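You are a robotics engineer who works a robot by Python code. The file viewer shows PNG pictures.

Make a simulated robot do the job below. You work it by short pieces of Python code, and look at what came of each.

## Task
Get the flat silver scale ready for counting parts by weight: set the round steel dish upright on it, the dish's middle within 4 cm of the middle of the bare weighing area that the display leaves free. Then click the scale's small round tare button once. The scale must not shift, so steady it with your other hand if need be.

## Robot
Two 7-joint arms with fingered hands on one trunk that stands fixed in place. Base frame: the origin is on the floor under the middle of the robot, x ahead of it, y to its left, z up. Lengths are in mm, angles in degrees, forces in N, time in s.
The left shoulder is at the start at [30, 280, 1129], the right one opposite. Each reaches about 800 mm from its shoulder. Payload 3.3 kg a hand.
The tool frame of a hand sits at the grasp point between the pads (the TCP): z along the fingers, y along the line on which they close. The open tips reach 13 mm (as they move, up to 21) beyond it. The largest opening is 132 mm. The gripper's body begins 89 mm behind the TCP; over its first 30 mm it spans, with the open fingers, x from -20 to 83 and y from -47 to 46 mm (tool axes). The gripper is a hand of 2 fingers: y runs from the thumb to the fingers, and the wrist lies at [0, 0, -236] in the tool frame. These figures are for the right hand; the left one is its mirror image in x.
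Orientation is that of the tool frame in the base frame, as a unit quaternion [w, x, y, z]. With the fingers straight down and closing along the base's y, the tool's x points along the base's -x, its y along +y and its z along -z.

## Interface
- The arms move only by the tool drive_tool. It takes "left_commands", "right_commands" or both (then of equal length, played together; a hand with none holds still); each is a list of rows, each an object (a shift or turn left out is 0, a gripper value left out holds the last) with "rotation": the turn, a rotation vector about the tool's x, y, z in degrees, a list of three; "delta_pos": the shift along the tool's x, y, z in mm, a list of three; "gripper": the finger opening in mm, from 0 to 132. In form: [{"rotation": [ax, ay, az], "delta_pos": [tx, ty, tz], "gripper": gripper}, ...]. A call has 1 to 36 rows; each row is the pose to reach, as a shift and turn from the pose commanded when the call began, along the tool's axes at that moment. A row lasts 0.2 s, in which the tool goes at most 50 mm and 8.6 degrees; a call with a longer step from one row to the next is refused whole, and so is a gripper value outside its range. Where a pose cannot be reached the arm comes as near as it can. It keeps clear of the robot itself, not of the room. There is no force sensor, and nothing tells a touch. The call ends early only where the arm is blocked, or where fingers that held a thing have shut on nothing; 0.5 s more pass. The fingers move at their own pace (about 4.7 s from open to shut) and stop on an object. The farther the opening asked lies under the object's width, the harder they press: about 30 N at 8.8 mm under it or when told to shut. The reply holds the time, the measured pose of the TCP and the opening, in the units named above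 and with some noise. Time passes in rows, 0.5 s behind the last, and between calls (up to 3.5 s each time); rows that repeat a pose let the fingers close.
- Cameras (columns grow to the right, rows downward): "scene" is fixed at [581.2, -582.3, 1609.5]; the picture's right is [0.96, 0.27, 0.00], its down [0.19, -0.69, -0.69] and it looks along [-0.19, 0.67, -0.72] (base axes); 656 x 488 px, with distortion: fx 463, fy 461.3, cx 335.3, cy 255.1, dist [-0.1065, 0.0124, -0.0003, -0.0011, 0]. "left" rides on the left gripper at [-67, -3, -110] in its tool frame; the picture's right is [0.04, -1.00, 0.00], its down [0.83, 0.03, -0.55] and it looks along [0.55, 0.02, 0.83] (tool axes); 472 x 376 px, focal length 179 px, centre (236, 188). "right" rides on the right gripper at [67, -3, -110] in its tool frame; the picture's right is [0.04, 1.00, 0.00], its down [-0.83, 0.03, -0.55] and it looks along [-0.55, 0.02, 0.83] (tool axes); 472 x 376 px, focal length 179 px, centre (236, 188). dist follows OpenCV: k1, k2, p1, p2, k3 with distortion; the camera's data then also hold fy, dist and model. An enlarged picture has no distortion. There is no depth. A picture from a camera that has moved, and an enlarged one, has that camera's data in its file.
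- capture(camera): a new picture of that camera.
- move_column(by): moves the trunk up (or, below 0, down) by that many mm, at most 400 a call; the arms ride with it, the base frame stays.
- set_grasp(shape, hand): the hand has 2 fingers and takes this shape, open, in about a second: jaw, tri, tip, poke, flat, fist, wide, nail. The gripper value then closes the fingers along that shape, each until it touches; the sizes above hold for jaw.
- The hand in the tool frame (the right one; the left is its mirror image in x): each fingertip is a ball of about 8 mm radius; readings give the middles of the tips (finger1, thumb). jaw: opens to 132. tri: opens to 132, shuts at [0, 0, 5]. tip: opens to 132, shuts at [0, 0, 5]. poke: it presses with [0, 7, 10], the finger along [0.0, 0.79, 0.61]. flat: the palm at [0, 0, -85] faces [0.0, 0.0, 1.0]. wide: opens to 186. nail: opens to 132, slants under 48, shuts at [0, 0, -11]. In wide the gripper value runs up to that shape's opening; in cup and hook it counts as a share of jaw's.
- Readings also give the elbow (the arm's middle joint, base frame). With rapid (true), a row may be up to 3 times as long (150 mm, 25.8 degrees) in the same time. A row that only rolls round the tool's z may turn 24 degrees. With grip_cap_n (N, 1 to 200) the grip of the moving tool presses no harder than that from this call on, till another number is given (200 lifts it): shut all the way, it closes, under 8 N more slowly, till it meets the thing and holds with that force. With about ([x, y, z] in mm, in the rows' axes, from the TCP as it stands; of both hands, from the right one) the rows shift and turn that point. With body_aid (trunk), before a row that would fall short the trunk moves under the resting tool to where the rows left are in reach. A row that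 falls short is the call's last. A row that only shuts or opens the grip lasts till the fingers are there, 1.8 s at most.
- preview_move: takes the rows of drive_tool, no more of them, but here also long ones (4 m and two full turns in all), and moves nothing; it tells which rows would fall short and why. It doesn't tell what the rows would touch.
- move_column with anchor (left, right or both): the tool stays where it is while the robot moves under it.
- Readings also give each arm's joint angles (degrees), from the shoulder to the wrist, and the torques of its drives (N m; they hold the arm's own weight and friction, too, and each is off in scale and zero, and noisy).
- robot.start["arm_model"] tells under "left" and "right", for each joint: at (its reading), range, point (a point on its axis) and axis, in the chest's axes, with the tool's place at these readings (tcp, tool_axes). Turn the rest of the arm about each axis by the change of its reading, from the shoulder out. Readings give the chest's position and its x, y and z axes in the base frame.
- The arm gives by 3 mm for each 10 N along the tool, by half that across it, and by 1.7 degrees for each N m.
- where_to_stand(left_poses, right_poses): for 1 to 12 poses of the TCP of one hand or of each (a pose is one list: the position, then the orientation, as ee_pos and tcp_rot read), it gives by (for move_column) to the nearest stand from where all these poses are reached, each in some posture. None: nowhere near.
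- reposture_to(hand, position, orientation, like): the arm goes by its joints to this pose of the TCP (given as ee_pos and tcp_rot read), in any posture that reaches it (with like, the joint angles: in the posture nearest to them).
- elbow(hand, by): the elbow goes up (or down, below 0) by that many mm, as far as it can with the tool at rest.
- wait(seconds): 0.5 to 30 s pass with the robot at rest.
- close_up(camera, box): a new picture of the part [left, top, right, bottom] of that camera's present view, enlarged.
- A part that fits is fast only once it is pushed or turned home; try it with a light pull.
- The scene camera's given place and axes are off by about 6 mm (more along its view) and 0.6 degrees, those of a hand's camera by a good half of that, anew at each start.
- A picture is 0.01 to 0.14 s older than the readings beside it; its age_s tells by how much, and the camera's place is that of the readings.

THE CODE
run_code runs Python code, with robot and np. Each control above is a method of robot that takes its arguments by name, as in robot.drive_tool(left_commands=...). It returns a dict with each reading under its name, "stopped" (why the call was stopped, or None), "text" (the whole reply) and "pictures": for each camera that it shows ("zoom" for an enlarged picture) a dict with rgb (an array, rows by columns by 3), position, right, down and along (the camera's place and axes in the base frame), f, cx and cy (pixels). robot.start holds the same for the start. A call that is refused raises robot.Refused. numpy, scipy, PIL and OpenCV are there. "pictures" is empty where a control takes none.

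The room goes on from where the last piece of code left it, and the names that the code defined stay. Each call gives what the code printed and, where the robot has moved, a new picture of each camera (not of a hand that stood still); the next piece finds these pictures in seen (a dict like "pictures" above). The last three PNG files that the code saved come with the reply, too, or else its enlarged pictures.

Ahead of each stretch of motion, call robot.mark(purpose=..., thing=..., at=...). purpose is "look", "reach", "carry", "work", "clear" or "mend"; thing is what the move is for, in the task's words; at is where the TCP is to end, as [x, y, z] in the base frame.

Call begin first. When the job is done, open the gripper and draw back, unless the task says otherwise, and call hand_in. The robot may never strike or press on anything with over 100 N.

Request:
begin()

```text
The code runs in /workdir/runs/start0.
time: 0.0
left_ee_pos: [404.2, 429.4, 1143.2]
left_tcp_rot: [0.0, 0.0, 1.0, 0.0]
left_grip_width: 132.0
left_shape: jaw
left_fingertips: [[0.2, 74.2, 5.2], [0.5, -74.5, 4.5]]
left_joint angles: [155.1, 12.3, 145.7, 62.3, 73.8, 83.6, -52.1]
left_joint torques: [10.25, -3.97, -0.29, -3.53, 0.04, 0.0, 0.07]
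left_elbow: [180.6, 358.8, 1365.9]
right_ee_pos: [367.2, -389.4, 981.3]
right_tcp_rot: [0.0, 0.0, 1.0, 0.0]
right_grip_width: 132.1
right_shape: jaw
right_fingertips: [[-0.2, 73.6, 5.7], [0.2, -74.2, 4.8]]
right_joint angles: [-24.6, 140.4, 28.5, 107.4, -65.0, 37.7, 51.1]
right_joint torques: [10.88, 5.9, 3.75, -3.14, -0.05, 0.04, -0.01]
right_elbow: [159.6, -453.2, 1325.6]
trunk travel left (down, up): [-411.0, 350.0]
chest position: [13.9, 0.3, 1129.0]
chest axes: [[0.9987, 0.0, -0.0508], [0.0, 1.0, 0.0001], [0.0508, -0.0001, 0.9987]]
at 0 s; pictures: scene, right, left
```

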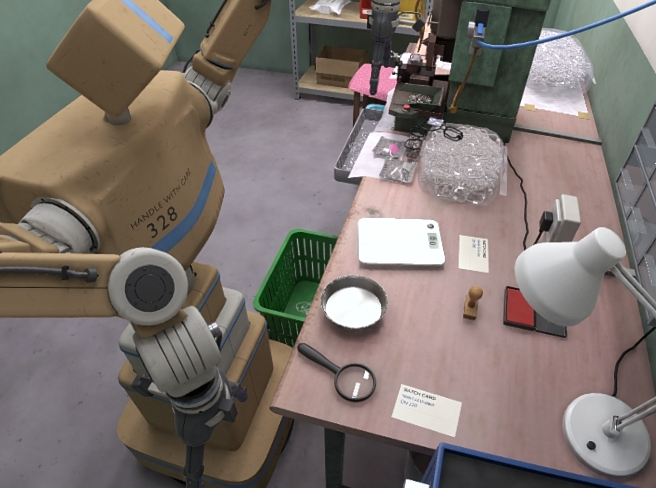

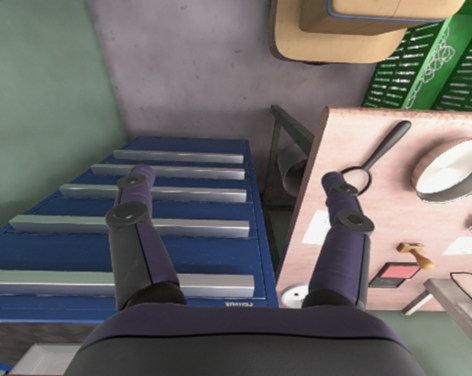

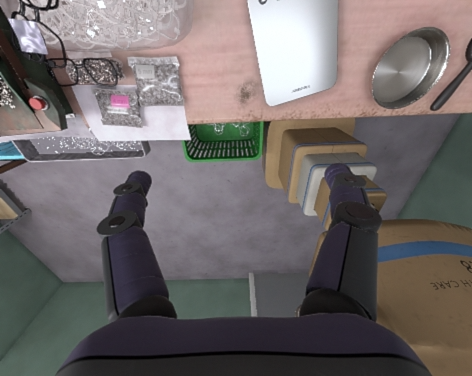

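```python
from PIL import Image
import json
print(robot.start.keys())
for k,p in robot.start['pictures'].items():
    print(k,{a:(b if a!='rgb' else b.shape) for a,b in p.items()})
print(robot.start['arm_model'])
z1=robot.close_up(camera='scene',box=[345,195,465,285])
z2=robot.close_up(camera='scene',box=[295,255,415,345])
z3=robot.close_up(camera='scene',box=[270,180,570,420])
print(z1['text'])
for z in (z1,z2,z3):
    print({a:(b if a!='rgb' else b.shape) for a,b in z['pictures']['zoom'].items()})
```

```text
dict_keys(['stopped', 'text', 'time', 'left_ee_pos', 'left_tcp_rot', 'left_grip_width', 'left_shape', 'left_fingertips', 'left_joint angles', 'left_joint torques', 'left_elbow', 'right_ee_pos', 'right_tcp_rot', 'right_grip_width', 'right_shape', 'right_fingertips', 'right_joint angles', 'right_joint torques', 'right_elbow', 'trunk travel left (down, up)', 'chest position', 'chest axes', 'pictures', 'arm_model'])
scene {'position': array([ 581.2, -582.3, 1609.5]), 'right': array([0.9631, 0.2692, 0.    ]), 'down': array([ 0.1941, -0.6943, -0.693 ]), 'along': array([-0.1866,  0.6675, -0.7209]), 'f': 463.0, 'cx': 335.3, 'cy': 255.1, 'fy': 461.3, 'dist': array([-0.1065,  0.0124, -0.0003, -0.0011,  0.    ]), 'model': 'radial', 'age_s': 0.02, 'rgb': (488, 656, 3)}
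right {'position': array([ 299.3, -391.1, 1093.6]), 'right': array([-4.070e-02,  9.992e-01,  4.000e-04]), 'down': array([0.8334, 0.0337, 0.5517]), 'along': array([ 0.5512,  0.0228, -0.8341]), 'f': 179.2, 'cx': 236.0, 'cy': 188.0, 'age_s': 0.05, 'rgb': (376, 472, 3)}
left {'position': array([ 470.4,  425.6, 1252.6]), 'right': array([-0.0384, -0.9993,  0.002 ]), 'down': array([-0.8309,  0.033 ,  0.5554]), 'along': array([-0.5551,  0.0197, -0.8316]), 'f': 179.2, 'cx': 236.0, 'cy': 188.0, 'age_s': 0.051, 'rgb': (376, 472, 3)}
{'left': {'at': [155.1, 12.28, 145.65, 62.28, 73.77, 83.59, -52.09], 'range': [[-66.0, 170.0], [-23.0, 147.0], [-147.0, 147.0], [2.0, 144.0], [-84.0, 84.0], [-115.0, 115.0], [-172.0, 172.0]], 'point': [[16.1, 214.3, 0.8], [16.1, 280.3, 0.8], [51.7, 298.9, 78.3], [154.8, 357.9, 246.4], [316.1, 472.2, 276.8], [371.9, 429.0, 271.9], [374.8, 429.0, 216.9]], 'axis': [[0.0, -1.0, 0.0001], [-0.9085, 0.0, 0.4179], [-0.4083, -0.2128, -0.8877], [-0.586, 0.8067, 0.0761], [-0.0359, 0.068, -0.997], [0.6135, 0.7891, 0.0317], [-0.0524, 0.0006, 0.9986]], 'slides': [False, False, False, False, False, False, False], 'tcp': [384.3, 428.9, 35.8], 'tool_axes': [[-0.9986, -0.0001, -0.0524], [0.0, 1.0, -0.0006], [0.0524, -0.0006, -0.9986]]}, 'right': {'at': [-24.64, 140.43, 28.53, 107.44, -64.99, 37.7, 51.05], 'range': [[-66.0, 170.0], [-23.0, 147.0], [-147.0, 147.0], [2.0, 144.0], [-84.0, 84.0], [-115.0, 115.0], [-172.0, 172.0]], 'point': [[16.1, -214.1, 0.8], [16.1, -280.1, 0.8], [43.9, -335.8, 62.1], [135.1, -455.2, 202.7], [307.6, -361.9, 162.9], [344.2, -389.2, 108.8], [347.1, -389.2, 53.9]], 'axis': [[0.0, -1.0, 0.0001], [-0.9104, 0.0, 0.4138], [0.3189, -0.637, 0.7018], [-0.2032, 0.6773, 0.7071], [0.5818, -0.4974, 0.6436], [0.6278, 0.7776, 0.0335], [0.0533, 0.0, -0.9986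]], 'slides': [False, False, False, False, False, False, False], 'tcp': [356.8, -389.2, -127.2], 'tool_axes': [[-0.9986, 0.0001, -0.0533], [0.0001, 1.0, 0.0], [0.0533, 0.0, -0.9986]]}}
5.36 times; it has an f, cx and cy of its own
{'position': array([ 581.2, -582.3, 1609.5]), 'right': array([0.9631, 0.2692, 0.    ]), 'down': array([ 0.1941, -0.6943, -0.693 ]), 'along': array([-0.1866,  0.6675, -0.7209]), 'f': 2480.6, 'cx': -49.5, 'cy': 326.5, 'age_s': 0.02, 'rgb': (489, 656, 3)}
{'position': array([ 581.2, -582.3, 1609.5]), 'right': array([0.9631, 0.2692, 0.    ]), 'down': array([ 0.1941, -0.6943, -0.693 ]), 'along': array([-0.1866,  0.6675, -0.7209]), 'f': 2485.7, 'cx': 220.7, 'cy': 0.4, 'age_s': 0.02, 'rgb': (489, 656, 3)}
{'position': array([ 581.2, -582.3, 1609.5]), 'right': array([0.9631, 0.2692, 0.    ]), 'down': array([ 0.1941, -0.6943, -0.693 ]), 'along': array([-0.1866,  0.6675, -0.7209]), 'f': 901.4, 'cx': 153.2, 'cy': 151.5, 'age_s': 0.02, 'rgb': (489, 656, 3)}
at 0 s; pictures: 002_zoom.png, 003_zoom.png, 004_zoom.png
```

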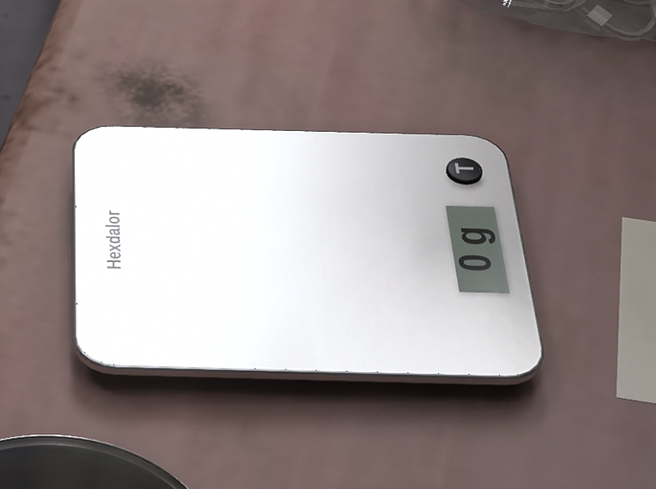

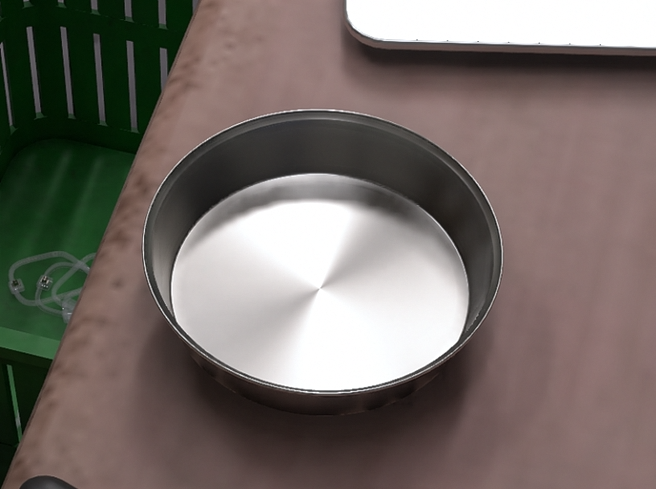

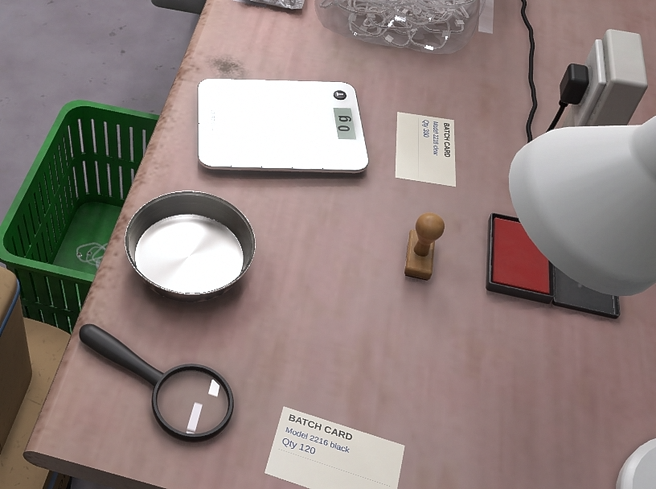

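```python
Z1,Z2,Z3=[z['pictures']['zoom'] for z in (z1,z2,z3)]
L1=robot.close_up(camera='left',box=[225,0,375,120])['pictures']['zoom']
L2=robot.close_up(camera='left',box=[352,18,472,118])['pictures']['zoom']
R1=robot.close_up(camera='right',box=[300,90,472,227])['pictures']['zoom']
for z in (L1,L2,R1):
    print({a:(b if a!='rgb' else b.shape) for a,b in z.items()})
```

```text
{'position': array([ 470.4,  425.6, 1252.6]), 'right': array([-0.0384, -0.9993,  0.002 ]), 'down': array([-0.8309,  0.033 ,  0.5554]), 'along': array([-0.5551,  0.0197, -0.8316]), 'f': 561.5, 'cx': 35.5, 'cy': 589.1, 'age_s': 0.051, 'rgb': (376, 472, 3)}
{'position': array([ 470.4,  425.6, 1252.6]), 'right': array([-0.0384, -0.9993,  0.002 ]), 'down': array([-0.8309,  0.033 ,  0.5554]), 'along': array([-0.5551,  0.0197, -0.8316]), 'f': 673.8, 'cx': -415.4, 'cy': 639.2, 'age_s': 0.051, 'rgb': (376, 472, 3)}
{'position': array([ 299.3, -391.1, 1093.6]), 'right': array([-4.070e-02,  9.992e-01,  4.000e-04]), 'down': array([0.8334, 0.0337, 0.5517]), 'along': array([ 0.5512,  0.0228, -0.8341]), 'f': 491.7, 'cx': -175.6, 'cy': 269.0, 'age_s': 0.05, 'rgb': (376, 472, 3)}
at 0 s; pictures: 005_zoom.png, 006_zoom.png, 007_zoom.png
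```

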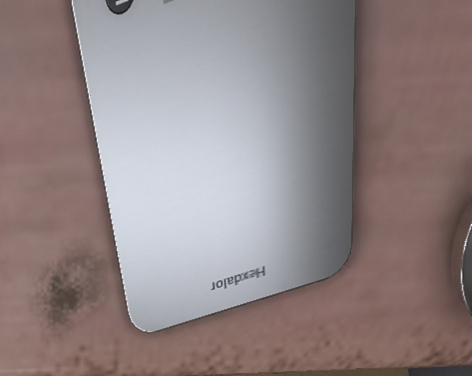

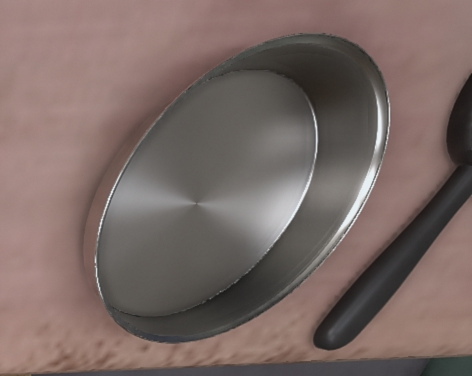

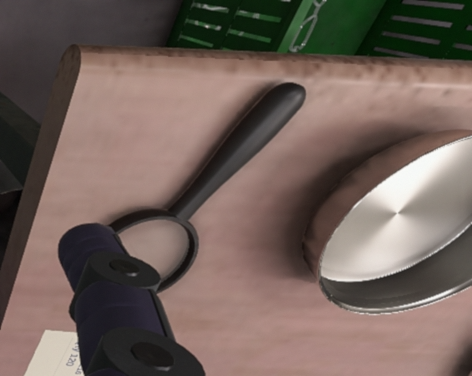

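```python
def ray(p,u,v):
    d=p['along']+p['right']*(u-p['cx'])/p['f']+p['down']*(v-p['cy'])/p.get('fy',p['f'])
    return np.array(p['position'],float),d/np.linalg.norm(d)
def tri(*obs):
    A=np.zeros((3,3));b=np.zeros(3);rs=[ray(*o) for o in obs]
    for o,d in rs:
        M=np.eye(3)-np.outer(d,d);A+=M;b+=M@o
    x=np.linalg.solve(A,b)
    return x.round(1),[round(float(np.linalg.norm(np.cross(x-o,d))),1) for o,d in rs]
def onz(p,u,v,z):
    o,d=ray(p,u,v);return o+d*(z-o[2])/d[2]
def proj(p,x):
    d=np.array(x,float)-p['position']
    return np.array([p['cx']+p['f']*(d@p['right'])/(d@p['along']),p['cy']+p.get('fy',p['f'])*(d@p['down'])/(d@p['along'])])
print('dish c',tri((Z2,320,288),(L2,196,204),(R1,397,213)))
print(tri((Z2,320,288),(L2,196,204)),tri((L2,196,204),(R1,397,213)),tri((Z2,320,288),(R1,397,213)))
print('logo',tri((Z1,114,240),(L1,238,279)))
print('logoH',tri((Z1,114,268),(L1,265,272)))
print('button',tri((Z1,464,168),(L1,119,0)))
print('handle end',tri((Z3,88,331),(L2,325,340),(R1,293,93)))
print('table corner',tri((Z3,25,452),(R1,77,47)))
print('stain',tri((Z1,150,92),(L1,66,288)))
```

```text
dish c (array([449.3,  49.5, 761.1]), [1.6, 1.0, 2.4])
(array([448.3,  50.4, 761.8]), [0.1, 0.1]) (array([449.8,  48.8, 760.2]), [1.5, 1.5]) (array([449.6,  47.8, 762.8]), [1.9, 1.9])
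logo (array([424.1, 273.2, 769.4]), [0.5, 0.5])
logoH (array([428.3, 253.8, 769.9]), [0.7, 0.7])
button (array([579.2, 370.1, 769.2]), [2.5, 2.5])
handle end (array([366.7, -77.3, 758.3]), [1.1, 1.3, 2.3])
table corner (array([ 348. , -224.8,  750.7]), [1.2, 1.2])
stain (array([418. , 402.3, 754.5]), [3.1, 3.1])
at 0 s; pictures: none, as the robot has not moved
```

```python
from scipy.optimize import least_squares
import cv2
def up(p,box,k,name):
    im=Image.fromarray(p['rgb']).crop(box).resize(((box[2]-box[0])*k,(box[3]-box[1])*k),Image.BICUBIC);im.save(name)
rim={'Z2':(Z2,[(143,250),(320,109),(503,250),(325,393),(200,146),(450,155),(200,352),(450,354)]),
'L2':(L2,[(310,33),(390,110),(96,260),(165,343),(330,251),(200,78),(250,318)]),
'R1':(R1,[(319,278),(365,314),(400,173),(450,296)])}
bot={'Z2':(Z2,[(171,285),(320,173),(469,290),(220,203),(420,205)]),'L2':(L2,[(250,69),(317,140),(270,250),(150,316),(210,298)])}
def fit(obs,x0):
    def res(x):
        r=[]
        for k,(p,pts) in obs.items():
            for u,v in pts:
                q=onz(p,u,v,x[2]);r.append(np.hypot(q[0]-x[0],q[1]-x[1])-x[3])
        return r
    s=least_squares(res,x0);return s.x.round(1),s.fun.round(1)
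print(fit(rim,[450,50,795,75]))
print(fit(bot,[450,50,760,65]))
for z in (785,790,795,800):
    P=np.array([onz(Z2,u,v,z) for u,v in rim['Z2'][1]])
    s=least_squares(lambda x:np.hypot(P[:,0]-x[0],P[:,1]-x[1])-x[2],[450,50,70]);print(z,s.x.round(1),s.fun.round(1))
zt=770
pts={'TL':(74,124),'TR':(501,136),'BR':(547,377),'BL':(76,366),'btn':(464,171),'d1':(446,206),'d2':(495,207),'d3':(510,293),'d4':(459,291)}
for k,(u,v) in pts.items(): print(k,onz(Z1,u,v,zt).round(1))
S=robot.start['pictures']['scene']
def sund(u,v):
    K=np.array([[S['f'],0,S['cx']],[0,S['fy'],S['cy']],[0,0,1]])
    return cv2.undistortPoints(np.array([[[u,v]]],float),K,S['dist'],P=K)[0,0]
print('stamp',onz(Z3,418,270,754),'lampbase',onz(S,*sund(605,435),770))
print('stamp top',tri((Z3,429,226),(robot.start['pictures']['right'],428,263)))
for z in (950,1000,1050,1100,1150): print('lamp head',z,onz(S,*sund(516,270),z).round(),onz(S,*sund(555,285),z).round())
Z4=robot.close_up(camera='scene',box=[340,0,656,240])['pictures']['zoom']
Z5=robot.close_up(camera='scene',box=[405,208,460,250])['pictures']['zoom']
R2=robot.close_up(camera='right',box=[260,200,472,376])['pictures']['zoom']
```

```text
(array([449. ,  50.6, 791. ,  74.5]), array([ 1.1,  1.4,  0.1, -0.3,  0.9,  0. ,  0.3, -0.6, -0.6,  0.3, -0.8,
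        0.4, -0.8, -0.5, -1.1,  2.7,  1.3, -1.9, -1.9]))
(array([448.7,  50.4, 762.4,  63.1]), array([ 0.7,  0.1, -0.3, -0.1,  0.2,  0.1, -0.2,  0.5, -0.5, -0.6]))
785 [447.4  55.7  75.4] [ 0.1  0.4  0.3 -0.1 -0.3 -0.4  0.  -0.1]
790 [448.2  51.8  74.9] [ 0.1  0.4  0.3 -0.1 -0.3 -0.4  0.  -0.1]
795 [449.   47.9  74.5] [ 0.1  0.3  0.3 -0.1 -0.3 -0.3  0.  -0.1]
800 [449.8  44.1  74. ] [ 0.1  0.3  0.3 -0.1 -0.3 -0.3  0.  -0.1]
TL [386.  349.8 770. ]
TR [596.6 399.1 770. ]
BR [637.1 237.9 770. ]
BL [426.6 186.2 770. ]
btn [581.9 367.8 770. ]
d1 [576.7 340.  770. ]
d2 [600.1 345.8 770. ]
d3 [614.2 287.9 770. ]
d4 [590.7 282.7 770. ]
stamp [709.56886084 108.11038446 754.        ] lampbase [ 988.69179276 -126.74314115  770.        ]
stamp top (array([708.7, 135.7, 805.1]), [1.9, 1.9])
lamp head 950 [761.  84. 950.] [836.  65. 950.]
lamp head 1000 [ 747.   34. 1000.] [ 816.   16. 1000.]
lamp head 1050 [ 734.  -17. 1050.] [ 797.  -33. 1050.]
lamp head 1100 [ 720.  -67. 1100.] [ 778.  -82. 1100.]
lamp head 1150 [ 706. -118. 1150.] [ 758. -132. 1150.]
at 0 s; pictures: 008_zoom.png, 009_zoom.png, 010_zoom.png
```

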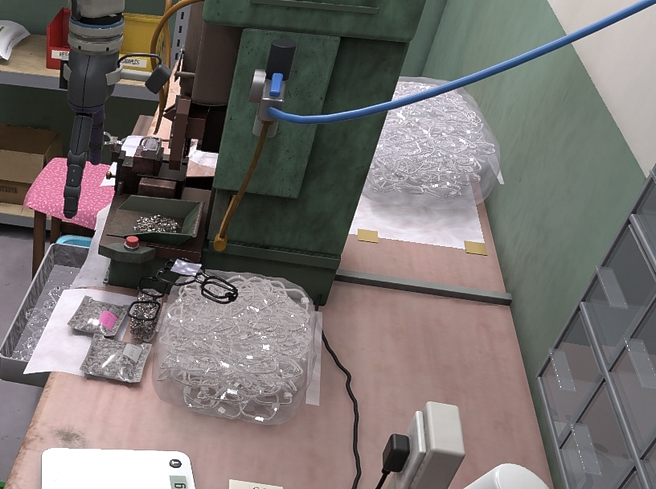

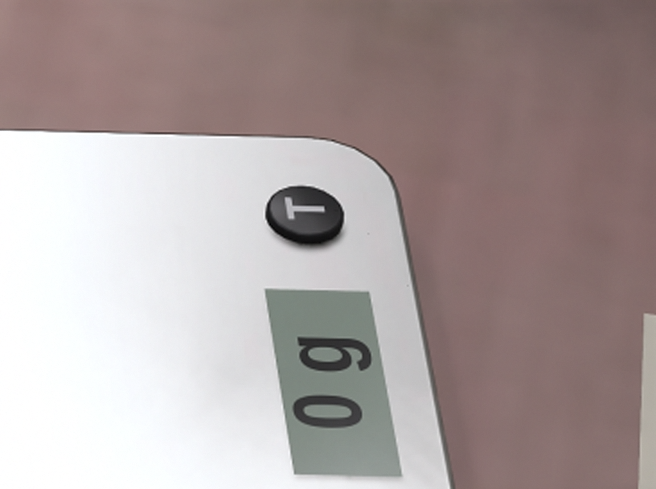

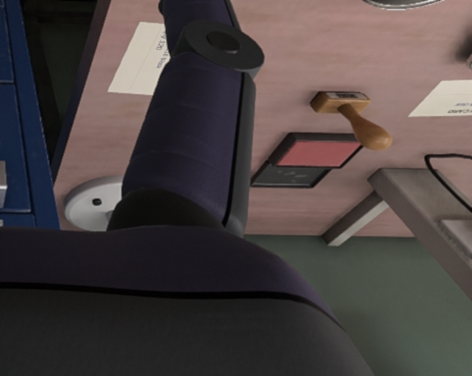

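```python
from scipy.spatial.transform import Rotation as Rot, Slerp
def q2R(q): return Rot.from_quat([q[1],q[2],q[3],q[0]])
def R2q(R): 
    q=R.as_quat();return [float(q[3]),float(q[0]),float(q[1]),float(q[2])]
R0=q2R([0,0,1,0])
def pose(p,R): return [float(a) for a in p]+R2q(R)
print(robot.where_to_stand(left_poses=[pose([449,50,775],R0),pose([449,50,850],R0),pose([493,289,790],R0),pose([493,289,860],R0)])['text'])
print(robot.where_to_stand(left_poses=[pose([582,368,780],R0)])['text'])
for yaw in (0,45,90,-45,-90):
  for t in (10,20,30):
    R=Rot.from_euler('y',-t,degrees=True)*Rot.from_euler('z',yaw,degrees=True)*R0
    print(yaw,t,R.apply([0,0,1]).round(2),robot.where_to_stand(left_poses=[pose([582,368,778],R),pose([582,368,830],R)])['text'])
# finger geometry in tool frame
Rp=robot.start['pictures']['right'];pr=np.array(robot.start['right_ee_pos'])
for nm,(u,v),xt in [('tip',(142,174),0),('j2',(131,182),10),('j1',(128,213),13),('base',(150,295),12),('tip',(333,180),0),('j2',(345,189),10),('j1',(355,221),13)]:
    o,d=ray(Rp,u,v);o=R0.inv().apply(o-pr);d=R0.inv().apply(d)
    print(nm,(o+d*(xt-o[0])/d[0]).round(1))
a=robot.close_up(camera='scene',box=[120,330,300,488])
a=robot.close_up(camera='scene',box=[330,0,450,110])
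```

```text
by: -200.0
by: None
0 10 [ 0.17  0.   -0.98] by: -200.0
0 20 [ 0.34  0.   -0.94] by: -200.0
0 30 [ 0.5   0.   -0.87] by: -100.0
45 10 [ 0.17 -0.   -0.98] by: -200.0
45 20 [ 0.34  0.   -0.94] by: -200.0
45 30 [ 0.5  -0.   -0.87] by: -100.0
90 10 [ 0.17 -0.   -0.98] by: -200.0
90 20 [ 0.34  0.   -0.94] by: -200.0
90 30 [ 0.5   0.   -0.87] by: -100.0
-45 10 [ 0.17  0.   -0.98] by: -200.0
-45 20 [ 0.34 -0.   -0.94] by: -200.0
-45 30 [ 0.5   0.   -0.87] by: -100.0
-90 10 [ 0.17  0.   -0.98] by: -200.0
-90 20 [ 0.34 -0.   -0.94] by: -200.0
-90 30 [ 0.5   0.   -0.87] by: -100.0
tip [  0.  -69.1   5.1]
j2 [ 10.  -61.4 -22.1]
j1 [ 13.  -47.3 -52.2]
base [ 12.  -24.5 -85.9]
tip [ 0.  75.9  6.2]
j2 [ 10.   67.1 -21.7]
j1 [ 13.   54.4 -53. ]
at 0 s; pictures: scene, 028_zoom.png, 029_zoom.png
```

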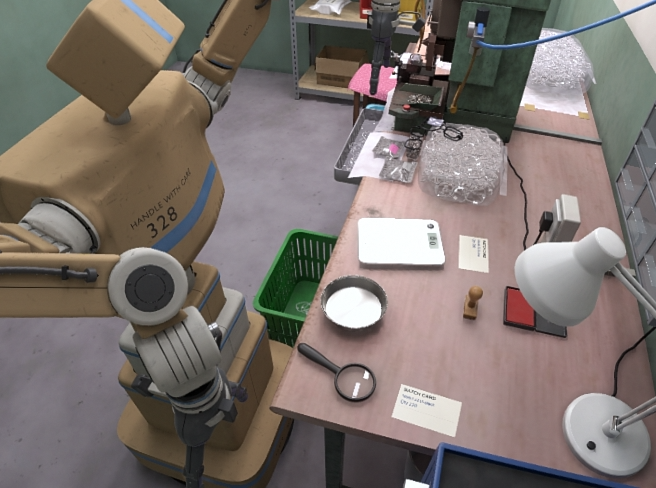

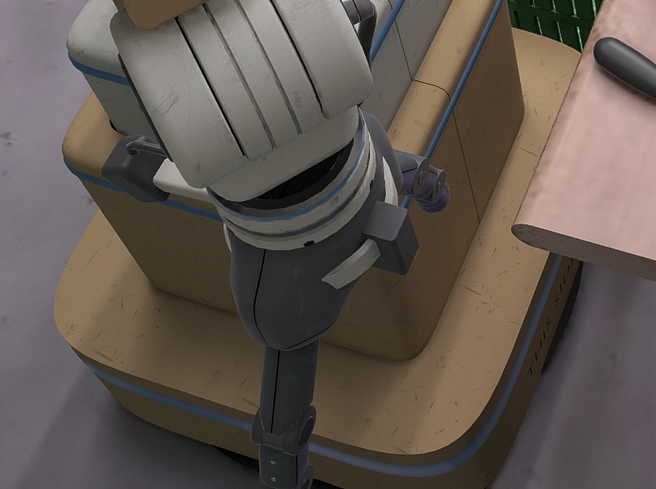

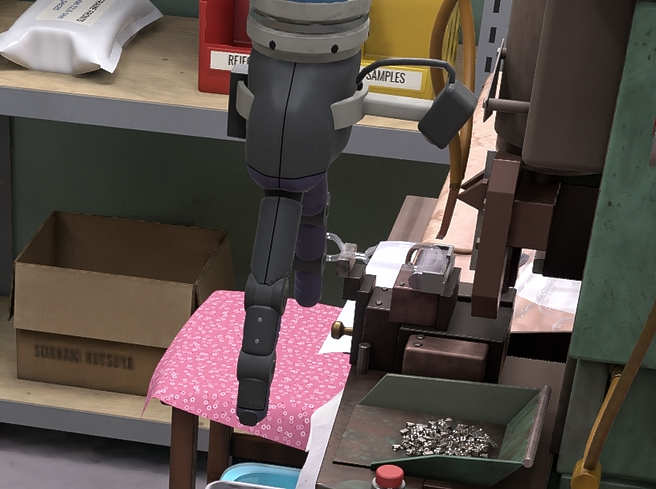

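```python
def Rtool(phi,tilt,side=0):
    # tool y toward azimuth phi, fingers leaning away from it by tilt
    return Rot.from_euler('z',phi-90,degrees=True)*Rot.from_euler('y',-side,degrees=True)*Rot.from_euler('x',-tilt,degrees=True)*R0
print(Rtool(145,16).as_matrix().round(2))
def rows_to(p0,Rs,poses,grips=None):
    out=[]
    for i,(p,R) in enumerate(poses):
        r={'delta_pos':[float(a) for a in Rs.inv().apply(np.array(p,float)-p0)],'rotation':[float(a) for a in (Rs.inv()*R).as_rotvec(degrees=True)]}
        if grips is not None and grips[i] is not None: r['gripper']=float(grips[i])
        out.append(r)
    return out
pL=np.array(robot.start['left_ee_pos'])
D=np.array([448.7,50.3,0]);T=np.array([492,288,0.])
for phi in (90,120,145,180):
    e=np.array([np.cos(np.radians(phi)),np.sin(np.radians(phi)),0]);R=Rtool(phi,15);zt_=R.apply([0,0,1])
    g=D+69*e+[0,0,778];t=T+69*e+[0,0,794]
    Rb=Rtool(150,22,10)
    ps=[(g-70*zt_,R),(g,R),(g+[0,0,60],R),(t+[0,0,45],R),(t,R),(t-60*zt_,R),([582,368,840],Rb),([582,368,780],Rb)]
    print(phi,robot.where_to_stand(left_poses=[pose(*a) for a in ps])['text'],robot.where_to_stand(left_poses=[pose(*a) for a in ps[:6]])['text'])
    print(robot.preview_move(left_commands=rows_to(pL,R0,ps))['text'])
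Z6=robot.close_up(camera='scene',box=[314,270,394,340])['pictures']['zoom']
R3=robot.close_up(camera='right',box=[396,135,472,210])['pictures']['zoom']
```

```text
[[-0.57 -0.79  0.23]
 [-0.82  0.55 -0.16]
 [ 0.   -0.28 -0.96]]
90 by: -100.0 by: -100.0
left hand would fall short: row 1, 2, 3, 4 (row 1: the arm would meet the robot's body; short by 146.0 mm and 5.0 degrees; another posture of the arm reaches the last pose; with body_aid the robot looks for a place from which the rows are in reach)
left fingertips at the last pose, as now bent (base frame): [[524.0, 405.0, 749.0], [639.0, 328.0, 804.0]]
120 by: -100.0 by: 0.0
left hand would fall short: row 1, 2, 3, 4 (row 1: the arm would meet the robot's body; short by 185.0 mm and 14.0 degrees; another posture of the arm reaches the last pose; with body_aid the robot looks for a place from which the rows are in reach)
left fingertips at the last pose, as now bent (base frame): [[524.0, 405.0, 749.0], [639.0, 328.0, 804.0]]
145 by: -100.0 by: 0.0
left hand would fall short: row 1, 2, 3, 4 (row 1: the arm would meet the robot's body; short by 234.0 mm and 30.0 degrees; another posture of the arm reaches the last pose; with body_aid the robot looks for a place from which the rows are in reach)
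left fingertips at the last pose, as now bent (base frame): [[524.0, 405.0, 749.0], [639.0, 328.0, 804.0]]
180 by: -100.0 by: 0.0
left hand would fall short: row 1, 2, 3, 4, 5, 6, 7 (row 1: the arm would meet the robot's body; short by 295.0 mm and 56.0 degrees; another posture of the arm reaches the last pose; with body_aid the robot looks for a place from which the rows are in reach)
left fingertips at the last pose, as now bent (base frame): [[524.0, 405.0, 749.0], [639.0, 328.0, 804.0]]
at 0 s; pictures: scene, 043_zoom.png, 044_zoom.png
```

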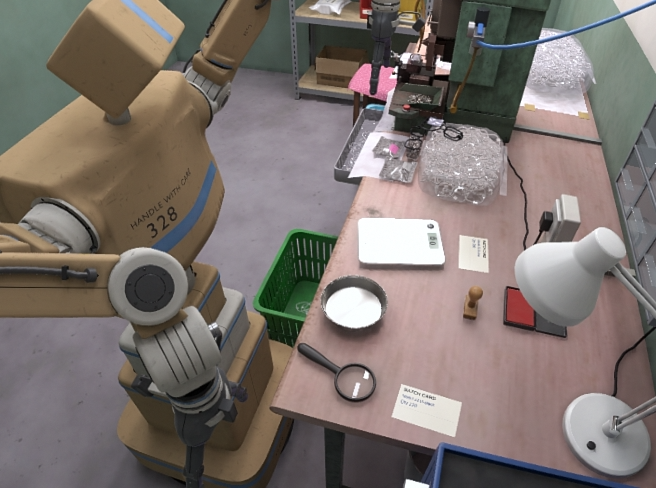

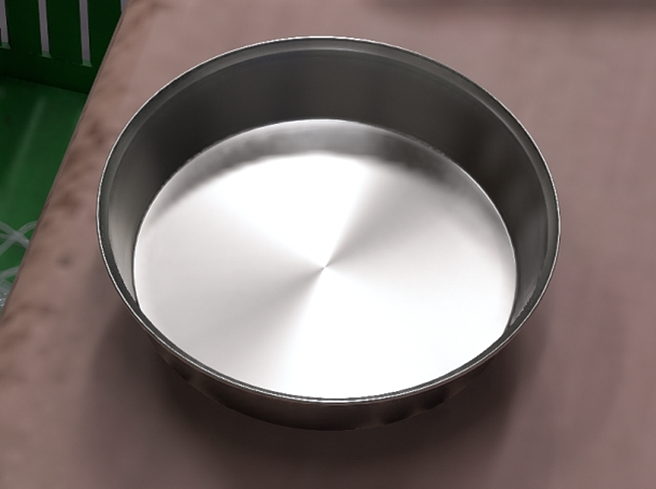

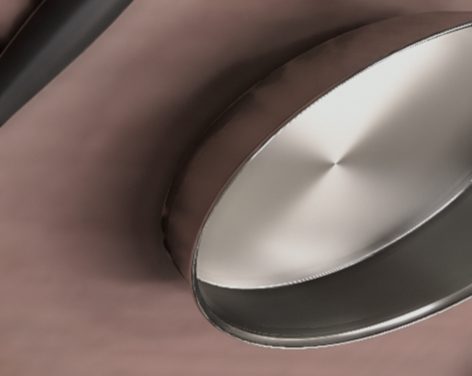

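```python
AM=robot.start['arm_model']
def fk(side,q,st=robot.start):
    m=AM[side];R=np.eye(3);t=np.zeros(3);pts=[]
    for a,p,ax,qi in zip(m['at'],m['point'],m['axis'],q):
        p=np.array(p);pts.append(R@p+t)
        Ri=Rot.from_rotvec(np.array(ax)/np.linalg.norm(ax)*np.radians(qi-a)).as_matrix()
        t=t+R@(p-Ri@p);R=R@Ri
    C=np.array(st['chest axes']).T;c=np.array(st['chest position'])
    return C@(R@np.array(m['tcp'])+t)+c,Rot.from_matrix(C@R@np.array(m['tool_axes']).T),[C@p+c for p in pts]
p,R,pts=fk('left',robot.start['left_joint angles']);print(p,R2q(R),pts[3])
def iks(side,p,R,st=robot.start,n=25):
    rg=np.array(AM[side]['range']);out=[];rng=np.random.default_rng(0)
    def res(q):
        a,b,_=fk(side,q,st);return np.r_[a-p,(b*R.inv()).as_rotvec(degrees=True)*3]
    for i in range(n):
        s=least_squares(res,rng.uniform(rg[:,0],rg[:,1]),bounds=(rg[:,0],rg[:,1]),max_nfev=40)
        if s.cost<1: out.append((s.x.round(),fk(side,s.x,st)[2][3].round()))
    return sorted(out,key=lambda a:a[1][2])
phi=145;e=np.array([np.cos(np.radians(phi)),np.sin(np.radians(phi)),0]);R=Rtool(phi,15)
for s in iks('left',D+69*e+[0,0,778],R): print(s)
print('right hand')
pR=np.array(robot.start['right_ee_pos'])
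for phi in (270,240,215,190):
    e=np.array([np.cos(np.radians(phi)),np.sin(np.radians(phi)),0]);R=Rtool(phi-180,-15);zt_=R.apply([0,0,1])
    g=D+69*e+[0,0,778];t=T+69*e+[0,0,794]
    ps=[(g-70*zt_,R),(g,R),(g+[0,0,60],R),(t+[0,0,45],R),(t,R),(t-60*zt_,R)]
    print(phi,robot.where_to_stand(right_poses=[pose(*a) for a in ps])['text'])
    print(robot.preview_move(right_commands=rows_to(pR,R0,ps))['text'])
```

```text
[ 399.47524326  428.93668639 1145.16198794] [0.0006669584994392273, 0.0005942469865685126, 0.9999993746123523, -0.0006729129090201244] [ 181.01768712  358.25349959 1367.22502247]
(array([  19.,   -9.,  -25.,  110.,    2., -113.,  170.]), array([135., 221., 862.]))
(array([  25.,   -1.,  -39.,  108.,   31., -115.,  157.]), array([162., 257., 869.]))
(array([ 80.,  16., -85., 102., -84., -23., -42.]), array([ 311.,  333., 1066.]))
(array([ 80.,  16., -86., 102., -83., -23., -42.]), array([ 311.,  333., 1068.]))
(array([ 86.,  16., -95., 103., -76., -19., -40.]), array([ 316.,  333., 1095.]))
(array([  94.,   15., -105.,  105.,  -66.,  -15.,  -36.]), array([ 319.,  327., 1128.]))
right hand
270 by: None
right hand would fall short: row 1, 2, 3, 4, 5, 6 (row 1: joint 1, 2 at its end (1 is at the shoulder); short by 199.0 mm and 8.0 degrees; no clear posture reaches the last pose from here; with body_aid the robot looks for a place from which the rows are in reach)
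right fingertips at the last pose, as now bent (base frame): [[491.0, 276.0, 868.0], [491.0, 134.0, 830.0]]
240 by: None
right hand would fall short: row 1, 2, 3, 4, 5, 6 (row 1: joint 1, 2 at its end (1 is at the shoulder); short by 187.0 mm and 16.0 degrees; no clear posture reaches the last pose from here; with body_aid the robot looks for a place from which the rows are in reach)
right fingertips at the last pose, as now bent (base frame): [[485.0, 278.0, 868.0], [413.0, 154.0, 830.0]]
215 by: None
right hand would fall short: row 1, 2, 3, 4, 5, 6 (row 1: joint 1, 2 at its end (1 is at the shoulder); short by 209.0 mm and 28.0 degrees; no clear posture reaches the last pose from here; with body_aid the robot looks for a place from which the rows are in reach)
right fingertips at the last pose, as now bent (base frame): [[481.0, 281.0, 868.0], [364.0, 199.0, 830.0]]
190 by: None
right hand would fall short: row 1, 2, 3, 4, 5, 6 (row 1: joint 1, 2, 5 at its end (1 is at the shoulder); short by 250.0 mm and 46.0 degrees; no clear posture reaches the last pose from here; with body_aid the robot looks for a place from which the rows are in reach)
right fingertips at the last pose, as now bent (base frame): [[479.0, 286.0, 868.0], [338.0, 261.0, 830.0]]
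at 0 s; pictures: scene
```

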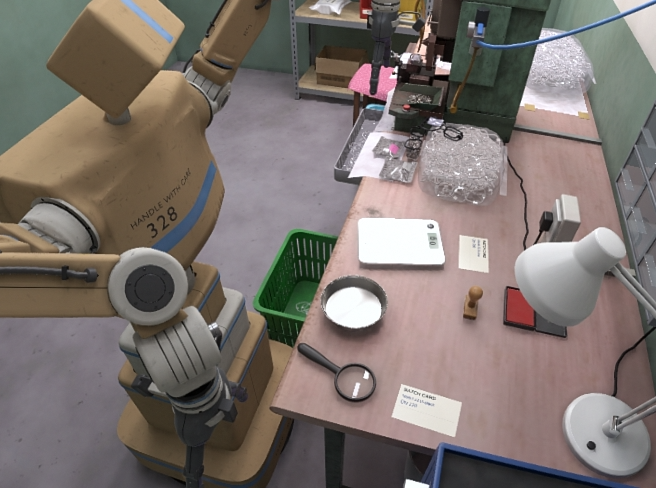

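```python
rgL=np.array(AM['left']['range'])
def ik_best(p,R,st,q0):
    def res(q):
        a,b,_=fk('left',q,st);m=np.minimum(q-rgL[:,0],rgL[:,1]-q)
        return np.r_[a-p,(b*R.inv()).as_rotvec(degrees=True)*3,0.02*np.maximum(0,40-m)**1.3]
    s=least_squares(res,np.clip(q0,rgL[:,0]+.1,rgL[:,1]-.1),bounds=(rgL[:,0],rgL[:,1]),max_nfev=80)
    return s.x.round(),round(float(np.linalg.norm(s.fun[:6])),1),fk('left',s.x,st)[2][3].round()
for dz in (0,-120):
  st=dict(robot.start);st['chest position']=np.array(st['chest position'])+[0,0,dz]
  for phi in (120,145):
    e=np.array([np.cos(np.radians(phi)),np.sin(np.radians(phi)),0]);R=Rtool(phi,15);zt_=R.apply([0,0,1])
    g=D+69*e+[0,0,778];t=T+69*e+[0,0,794];Rb=Rtool(150,22,10)
    ps=[(g-110*zt_,R),(g,R),(t+[0,0,45],R),(t,R),([582,368,840],Rb),([582,368,780],Rb)]
    print(dz,phi)
    for a in ps: print('   ',*ik_best(np.array(a[0],float),a[1],st,[94,15,-105,105,-66,-15,-36]))
```

```text
0 120
    [ 119.   25. -116.  112.  -54.   11.  -62.] 0.0 [ 281.  380. 1241.]
    [ 100.   19. -115.  100.  -53.   -2.  -70.] 0.0 [ 313.  352. 1152.]
    [ 111.   50. -119.   89.  -60.   17. -108.] 0.0 [ 230.  488. 1180.]
    [ 102.   50. -117.   87.  -57.   13. -111.] 0.0 [ 236.  487. 1151.]
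    [ 103.   39. -114.   70.  -54.    3.  -88.] 0.0 [ 271.  444. 1160.]
    [  93.   38. -110.   65.  -49.   -1.  -92.] 0.0 [ 275.  440. 1119.]
0 145
    [ 124.   15. -117.  120.  -54.    3.  -21.] 0.0 [ 283.  332. 1267.]
    [ 102.   11. -117.  106.  -55.  -11.  -32.] 0.0 [ 319.  313. 1164.]
    [ 113.   53. -119.  106.  -60.    4.  -72.] 0.0 [ 219.  497. 1183.]
    [ 103.   53. -116.  103.  -57.   -1.  -76.] 0.0 [ 226.  496. 1153.]
    [ 103.   39. -114.   70.  -54.    3.  -88.] 0.0 [ 271.  444. 1160.]
    [  93.   38. -110.   65.  -49.   -1.  -92.] 0.0 [ 275.  440. 1119.]
-120 120
    [ 138.   24. -116.  107.  -56.   31.  -61.] 0.0 [ 233.  375. 1197.]
    [ 121.   20. -116.  106.  -53.   14.  -61.] 0.0 [ 285.  354. 1131.]
    [ 132.   45. -127.   88.  -68.   32. -107.] 0.0 [ 212.  472. 1135.]
    [ 124.   48. -124.   90.  -65.   26. -107.] 0.0 [ 219.  481. 1107.]
    [ 121.   35. -122.   68.  -62.   16.  -86.] 0.0 [ 258.  430. 1115.]
    [ 112.   38. -118.   71.  -58.    9.  -86.] 0.0 [ 265.  441. 1079.]
-120 145
    [ 142.   17. -112.  116.  -56.   26.  -22.] 0.0 [ 225.  343. 1218.]
    [ 125.   12. -117.  113.  -54.    8.  -24.] 0.0 [ 283.  317. 1152.]
    [ 135.   49. -125.  105.  -67.   21.  -69.] 0.0 [ 195.  484. 1140.]
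    [ 128.   51. -123.  107.  -64.   14.  -69.] 0.0 [ 205.  491. 1113.]
    [ 121.   35. -122.   68.  -62.   16.  -86.] 0.0 [ 258.  430. 1115.]
    [ 112.   38. -118.   71.  -58.    9.  -86.] 0.0 [ 265.  441. 1079.]
at 0 s; pictures: none, as the robot has not moved
```

```python
phi=130;e=np.array([np.cos(np.radians(phi)),np.sin(np.radians(phi)),0]);Rg=Rtool(phi,15);zg=Rg.apply([0,0,1])
g=D+69.5*e+[0,0,779]
pre=g-130*zg
q,err,el=ik_best(pre,Rg,robot.start,[119,25,-116,112,-54,11,-50]);print(pre,q,err,el)
robot.mark(purpose='reach',thing='round steel dish',at=[float(a) for a in g])
try:
    r=robot.reposture_to(hand='left',position=[float(a) for a in pre],orientation=R2q(Rg),like=[float(a) for a in q])
    print(r['text'])
except robot.Refused as ex: print('refused',ex)
```

```text
[382.39872333 129.31478466 904.57035742] [ 125.   23. -116.  118.  -54.   10.  -45.] 0.0 [ 271.  373. 1266.]
refused it found no way there; nothing moved
at 0 s; pictures: scene
```

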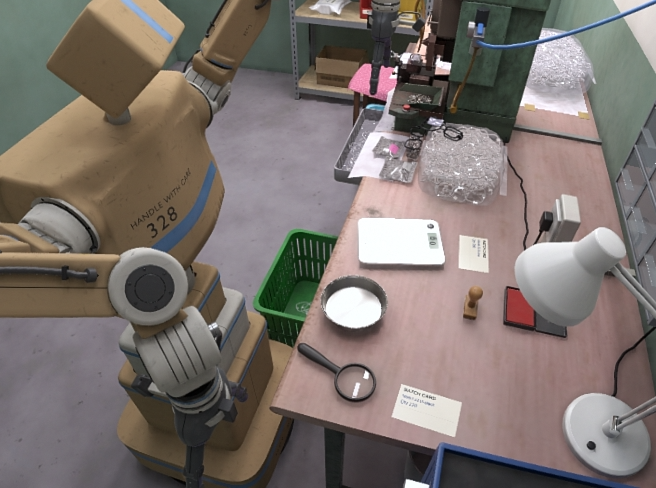

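```python
q0=np.array(robot.start['left_joint angles'])
def dev(qa,qb):
    P=np.array([fk('left',qa+(qb-qa)*s)[0] for s in np.linspace(0,1,15)])
    a,b=P[0],P[-1];u=(b-a);t=np.clip((P-a)@u/max(u@u,1),0,1)
    return np.linalg.norm(P-a-t[:,None]*u,axis=1).max().round(),(min(a[2],b[2])-P[:,2].min()).round(),P[:,0].max().round()
print(dev(q0,q))
for p in (pre,[420,250,920],[450,350,950],[404,429,1050]):
    print(p)
    S_=iks('left',np.array(p,float),Rg,n=22)
    for s,el in S_: print('   ',s,el,dev(q0,s))
```

```text
(np.float64(739.0), np.float64(0.0), np.float64(399.0))
[382.39872333 129.31478466 904.57035742]
    [104.  27. -87. 115. -81.   3. -50.] [ 297.  387. 1185.] (np.float64(690.0), np.float64(0.0), np.float64(399.0))
    [107.  27. -92. 116. -77.   4. -49.] [ 294.  387. 1198.] (np.float64(699.0), np.float64(0.0), np.float64(399.0))
    [ 143.    9. -145.  120.  -21.   14.  -37.] [ 234.  310. 1336.] (np.float64(769.0), np.float64(0.0), np.float64(399.0))
[420, 250, 920]
    [105.  46. -87. 108. -84.   9. -75.] [ 248.  469. 1180.] (np.float64(690.0), np.float64(0.0), np.float64(458.0))
    [106.  46. -88. 108. -83.   9. -75.] [ 248.  469. 1182.] (np.float64(693.0), np.float64(0.0), np.float64(460.0))
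    [107.  46. -89. 108. -82.   9. -75.] [ 247.  469. 1184.] (np.float64(696.0), np.float64(0.0), np.float64(461.0))
    [107.  46. -90. 108. -82.  10. -75.] [ 247.  469. 1186.] (np.float64(694.0), np.float64(0.0), np.float64(458.0))
    [-44. 142.  45. 112. -48.  19. -67.] [ 222.  442. 1280.] (np.float64(760.0), np.float64(81.0), np.float64(479.0))
    [138. -23. 141. 111.  59.  17. -36.] [ 238.  184. 1311.] (np.float64(37.0), np.float64(0.0), np.float64(431.0))
[450, 350, 950]
    [ 117.   52. -101.   91.  -84.   18. -100.] [ 215.  493. 1208.] (np.float64(713.0), np.float64(0.0), np.float64(505.0))
    [ 121.   52. -107.   92.  -80.   20.  -98.] [ 212.  492. 1218.] (np.float64(720.0), np.float64(0.0), np.float64(505.0))
    [124. -13. 112.  90.  84.  18. -32.] [ 284.  243. 1269.] (np.float64(8.0), np.float64(0.0), np.float64(452.0))
    [-41. 135.  40.  96. -56.  30. -90.] [ 197.  473. 1273.] (np.float64(740.0), np.float64(91.0), np.float64(505.0))
    [129. -10. 121.  93.  75.  23. -35.] [ 273.  252. 1289.] (np.float64(14.0), np.float64(0.0), np.float64(447.0))
    [-32. 146.  17.  99. -31.  36. -79.] [ 191.  438. 1316.] (np.float64(737.0), np.float64(77.0), np.float64(500.0))
    [-32. 146.  16.  99. -31.  36. -79.] [ 191.  437. 1317.] (np.float64(736.0), np.float64(73.0), np.float64(500.0))
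[404, 429, 1050]
    [ 153.   51. -137.   85.  -84.   40. -115.] [ 147.  494. 1291.] (np.float64(760.0), np.float64(0.0), np.float64(459.0))
    [ -23.  131.   36.   87.  -78.   43. -112.] [ 141.  489. 1302.] (np.float64(722.0), np.float64(173.0), np.float64(442.0))
    [ 157.   48. -146.   87.  -76.   44. -111.] [ 139.  487. 1305.] (np.float64(761.0), np.float64(0.0), np.float64(458.0))
    [-12. 145.   4.  94. -40.  54. -94.] [ 120.  446. 1353.] (np.float64(715.0), np.float64(153.0), np.float64(441.0))
    [153.   6. 130.  91.  59.  50. -47.] [ 188.  333. 1369.] (np.float64(15.0), np.float64(0.0), np.float64(405.0))
    [158.  10. 139.  94.  44.  54. -54.] [ 168.  348. 1378.] (np.float64(17.0), np.float64(0.0), np.float64(407.0))
at 0 s; pictures: none, as the robot has not moved
```

```python
for phi_ in (30,60,120,150,180):
  for roll in (30,45,60):
    e_=np.array([np.cos(np.radians(phi_)),np.sin(np.radians(phi_)),0])
    R=Rtool(phi_,15)*Rot.from_euler('y',roll if phi_>90 else -roll,degrees=True);z_=R.apply([0,0,1])
    g_=D+69*e_+[0,0,780];t_=T+69*e_+[0,0,796]
    ps=[(g_+[0,0,60],R),(g_,R),(g_+[0,0,50],R),(t_+[0,0,35],R),(t_,R)]
    print(phi_,roll,(g_-236*z_).round(),robot.preview_move(left_commands=rows_to(pL,R0,ps))['text'].split('\n')[0][:230])
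```

```text
30 30 [495. 213. 977.] left hand would fall short: row 4, 5 (row 4: joint 3, 5 at its end (1 is at the shoulder); short by 100.0 mm and 0.0 degrees; another posture of the arm reaches the last pose; with body_aid the robot looks for a place from which t
30 45 [462. 251. 941.] left hand would fall short: row 4, 5 (row 4: joint 3, 5 at its end (1 is at the shoulder); short by 73.0 mm and 1.0 degrees; another posture of the arm reaches the last pose; with body_aid the robot looks for a place from which th
30 60 [433. 277. 894.] left hand would fall short: row 4, 5 (row 4: joint 3, 5 at its end (1 is at the shoulder); short by 193.0 mm and 1.0 degrees; another posture of the arm reaches the last pose; with body_aid the robot looks for a place from which t
60 30 [407. 215. 977.] left hand would fall short: row 1, 2, 3, 4 (row 1: the arm would meet the robot's body; short by 162.0 mm and 15.0 degrees; another posture of the arm reaches the last pose; with body_aid the robot looks for a place from which the
60 45 [360. 231. 941.] left hand would fall short: row 1, 2, 3, 4 (row 1: the arm would meet the robot's body; short by 154.0 mm and 18.0 degrees; another posture of the arm reaches the last pose; with body_aid the robot looks for a place from which the
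60 60 [321. 239. 894.] left hand would fall short: row 1, 2, 3, 4 (row 1: the arm would meet the robot's body; short by 131.0 mm and 18.0 degrees; another posture of the arm reaches the last pose; with body_aid the robot looks for a place from which the
120 30 [490. 215. 977.] left hand would fall short: row 1, 3, 4, 5 (row 1: joint 3, 5 at its end (1 is at the shoulder); short by 37.0 mm and 4.0 degrees; another posture of the arm reaches the last pose; with body_aid the robot looks for a place from wh
120 45 [537. 231. 941.] left hand would fall short: row 1, 2, 3, 4, 5 (row 1: joint 3 at its end (1 is at the shoulder); short by 402.0 mm and 47.0 degrees; no clear posture reaches the last pose from here; it does with the tool turned by [14.0, -25.0, 8
120 60 [576. 239. 894.] left hand would fall short: row 1, 2, 3, 4, 5 (row 1: joint 3 at its end (1 is at the shoulder); short by 427.0 mm and 62.0 degrees; no clear posture reaches the last pose from here; with body_aid the robot looks for a place from 
150 30 [402. 213. 977.] left hand would fall short: row 1, 2, 3, 4 (row 1: the arm would meet the robot's body; short by 131.0 mm and 18.0 degrees; another posture of the arm reaches the last pose; with body_aid the robot looks for a place from which the
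150 45 [435. 251. 941.] left hand would fall short: row 1, 2, 3, 4, 5 (row 1: joint 3, 5 at its end (1 is at the shoulder); short by 81.0 mm and 13.0 degrees; another posture of the arm reaches the last pose; with body_aid the robot looks for a place fro
150 60 [465. 277. 894.] left hand would fall short: row 1, 2, 3, 4, 5 (row 1: joint 3 at its end (1 is at the shoulder); short by 442.0 mm and 75.0 degrees; the last pose is in reach with the trunk moved by -150.0 mm; with body_aid the robot looks for a 
180 30 [327. 168. 977.] left hand would fall short: row 1, 2, 3, 4 (row 1: the arm would meet the robot's body; short by 188.0 mm and 35.0 degrees; another posture of the arm reaches the last pose; with body_aid the robot looks for a place from which the
180 45 [337. 217. 941.] left hand would fall short: row 1, 2, 3, 4 (row 1: the arm would meet the robot's body; short by 119.0 mm and 23.0 degrees; another posture of the arm reaches the last pose; with body_aid the robot looks for a place from which the
180 60 [349. 255. 894.] left hand would fall short: row 1, 2, 3, 4, 5 (row 1: joint 3 at its end (1 is at the shoulder); short by 456.0 mm and 92.0 degrees; another posture of the arm reaches the last pose; with body_aid the robot looks for a place from
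at 0 s; pictures: scene
```

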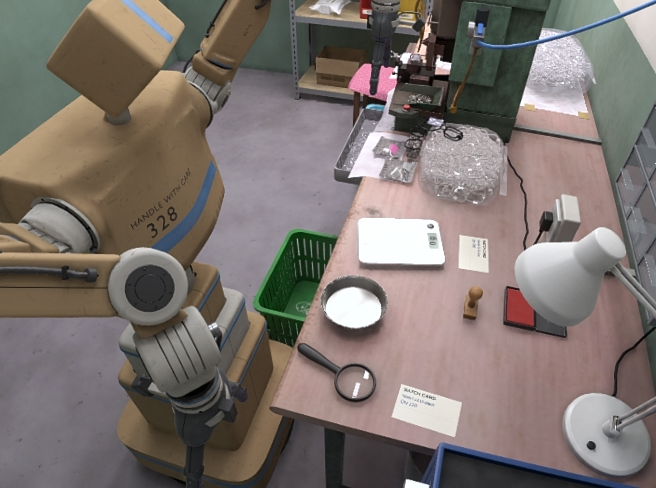

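```python
def ev(a): return np.array([np.cos(np.radians(a)),np.sin(np.radians(a)),0])
def Rs(phi,roll,tilt=15): return Rtool(phi,tilt)*Rot.from_euler('y',-roll,degrees=True)
def ik_cur(p,R,st=robot.start,q0=[110,-5,135,60,60,10,-60]):
    def res(q):
        a,b,_=fk('left',q,st);m=np.minimum(q-rgL[:,0],rgL[:,1]-q)
        return np.r_[a-p,(b*R.inv()).as_rotvec(degrees=True)*3,0.3*np.maximum(0,4-m),0.03*(10-q[1])]
    s=least_squares(res,q0,bounds=(rgL[:,0],rgL[:,1]),max_nfev=60)
    return s.x.round(),round(float(np.linalg.norm(s.fun[:6])),1)
def pv(ps,p0=None,R_=None):
    t=robot.preview_move(left_commands=rows_to(pL if p0 is None else p0,R0 if R_ is None else R_,ps))['text'].split('\n')[0]
    return t.split('degrees')[0]
for roll in (20,30,40):
  for phi_ in (0,10,20,30,40,50):
    R=Rs(phi_,roll);g_=D+69*ev(phi_)+[0,0,780];z_=R.apply([0,0,1])
    print(roll,phi_,(g_-236*z_).round(),*ik_cur(g_,R),pv([(g_-70*z_,R),(g_,R),(g_+[0,0,45],R)]))
for roll in (30,40):
  for phi_ in (40,50,60,75,90,110):
    R=Rs(phi_,roll);g_=T+69*ev(phi_)+[0,0,796];z_=R.apply([0,0,1])
    print('place',roll,phi_,(g_-236*z_).round(),*ik_cur(g_,R),pv([(g_-70*z_,R),(g_,R),(g_+[0,0,45],R)]))
```

```text
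20 0 [575. 131. 994.] [  90.  -15.  147.   21.   71.   31. -100.] 37.4 left hand would fall short: row 1, 2, 3 (row 1: joint 3, 5 at its end (1 is at the shoulder); short by 176.0 mm and 33.0 
20 10 [559. 152. 994.] [ 90. -13. 147.  21.  71.  30. -92.] 25.8 left hand would fall short: row 1, 2, 3 (row 1: joint 3, 5 at its end (1 is at the shoulder); short by 107.0 mm and 18.0 
20 20 [540. 169. 994.] [ 89. -11. 147.  21.  72.  29. -84.] 12.9 left hand would fall short: row 1, 2, 3 (row 1: joint 3, 5 at its end (1 is at the shoulder); short by 42.0 mm and 7.0 
20 30 [518. 183. 994.] [ 87.  -9. 143.  15.  75.  26. -71.] 0.0 every row is in reach
20 40 [494. 193. 994.] [101. -20. 143.  56.  65.  13. -86.] 0.1 left hand would fall short: row 2, 3 (row 2: the arm would meet the robot's body; short by 46.0 mm and 0.0 
20 50 [468. 199. 994.] [106. -23. 147.  71.  59.   7. -86.] 1.1 left hand would fall short: row 1, 2, 3 (row 1: the arm would meet the robot's body; short by 114.0 mm and 12.0 
30 0 [571. 168. 977.] [  88.  -10.  147.   19.   74.   23. -100.] 34.1 left hand would fall short: row 1, 2, 3 (row 1: joint 3, 5 at its end (1 is at the shoulder); short by 141.0 mm and 27.0 
30 10 [548. 188. 977.] [ 87.  -8. 147.  19.  74.  21. -93.] 19.4 left hand would fall short: row 1, 2, 3 (row 1: joint 3, 5 at its end (1 is at the shoulder); short by 67.0 mm and 12.0 
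30 20 [523. 203. 977.] [ 86.  -7. 147.  19.  74.  20. -86.] 3.5 left hand would fall short: row 2 (row 2: joint 3 at its end (1 is at the shoulder); short by 12.0 mm and 0.0 
30 30 [495. 213. 977.] [ 97. -16. 143.  51.  69.   6. -95.] 0.0 every row is in reach
30 40 [466. 219. 977.] [103. -21. 144.  69.  64.  -2. -96.] 0.1 left hand would fall short: row 2, 3 (row 2: the arm would meet the robot's body; short by 36.0 mm and 0.0 
30 50 [437. 220. 977.] [107. -23. 147.  82.  59.  -8. -95.] 2.9 left hand would fall short: row 1, 2, 3 (row 1: the arm would meet the robot's body; short by 96.0 mm and 10.0 
40 0 [564. 202. 955.] [  84.   -6.  147.   17.   76.   14. -101.] 32.7 left hand would fall short: row 1, 2, 3 (row 1: joint 3, 5 at its end (1 is at the shoulder); short by 130.0 mm and 26.0 
40 10 [536. 220. 955.] [ 83.  -4. 147.  17.  76.  12. -95.] 15.3 left hand would fall short: row 1, 2, 3 (row 1: joint 3, 5 at its end (1 is at the shoulder); short by 45.0 mm and 9.0 
40 20 [506. 232. 955.] [ 88.  -7. 143.  31.  75.   4. -96.] 0.0 every row is in reach
40 30 [473. 240. 955.] [  97.  -15.  143.   60.   71.   -6. -105.] 0.0 every row is in reach
40 40 [440. 241. 955.] [ 101.  -20.  143.   77.   67.  -16. -105.] 0.0 left hand would fall short: row 3 (row 3: the arm would meet the robot's body; short by 30.0 mm and 0.0 
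40 50 [407. 237. 955.] [ 105.  -23.  147.   90.   62.  -23. -103.] 0.3 left hand would fall short: row 1, 2, 3 (row 1: the arm would meet the robot's body; short by 6.0 mm and 1.0 
place 30 40 [510. 457. 993.] [ 89.  21. 147.  21.  78.  20. -92.] 11.0 left hand would fall short: row 1, 2, 3 (row 1: joint 3, 5 at its end (1 is at the shoulder); short by 34.0 mm and 6.0 
place 30 50 [480. 457. 993.] [ 93.  17. 133.  34.  80.   6. -89.] 0.0 every row is in reach
place 30 60 [451. 453. 993.] [101.  10. 134.  61.  73.   2. -98.] 0.0 every row is in reach
place 30 75 [410. 436. 993.] [ 110.    7.  141.   85.   60.   -4. -102.] 0.0 every row is in reach
place 30 90 [374. 410. 993.] [114.   2. 143. 100.  52. -15. -95.] 0.0 every row is in reach
place 30 110 [339. 362. 993.] [115. -10. 143. 114.  43. -29. -72.] 0.0 every row is in reach
place 40 40 [483. 479. 971.] [ 85.  25. 147.  18.  81.   9. -93.] 6.8 left hand would fall short: row 1, 2, 3 (row 1: joint 3, 5 at its end (1 is at the shoulder); short by 17.0 mm and 3.0 
place 40 50 [450. 474. 971.] [  93.   17.  135.   47.   80.   -5. -101.] 0.0 every row is in reach
place 40 60 [419. 464. 971.] [  98.   10.  131.   67.   78.  -14. -105.] 0.0 every row is in reach
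place 40 75 [375. 439. 971.] [ 106.    8.  139.   91.   67.  -19. -109.] 0.0 every row is in reach
place 40 90 [340. 404. 971.] [ 108.   -1.  138.  106.   62.  -34. -100.] 0.0 every row is in reach
place 40 110 [310. 345. 971.] [111. -16. 143. 120.  40. -48. -67.] 0.0 every row is in reach
at 0 s; pictures: scene
```

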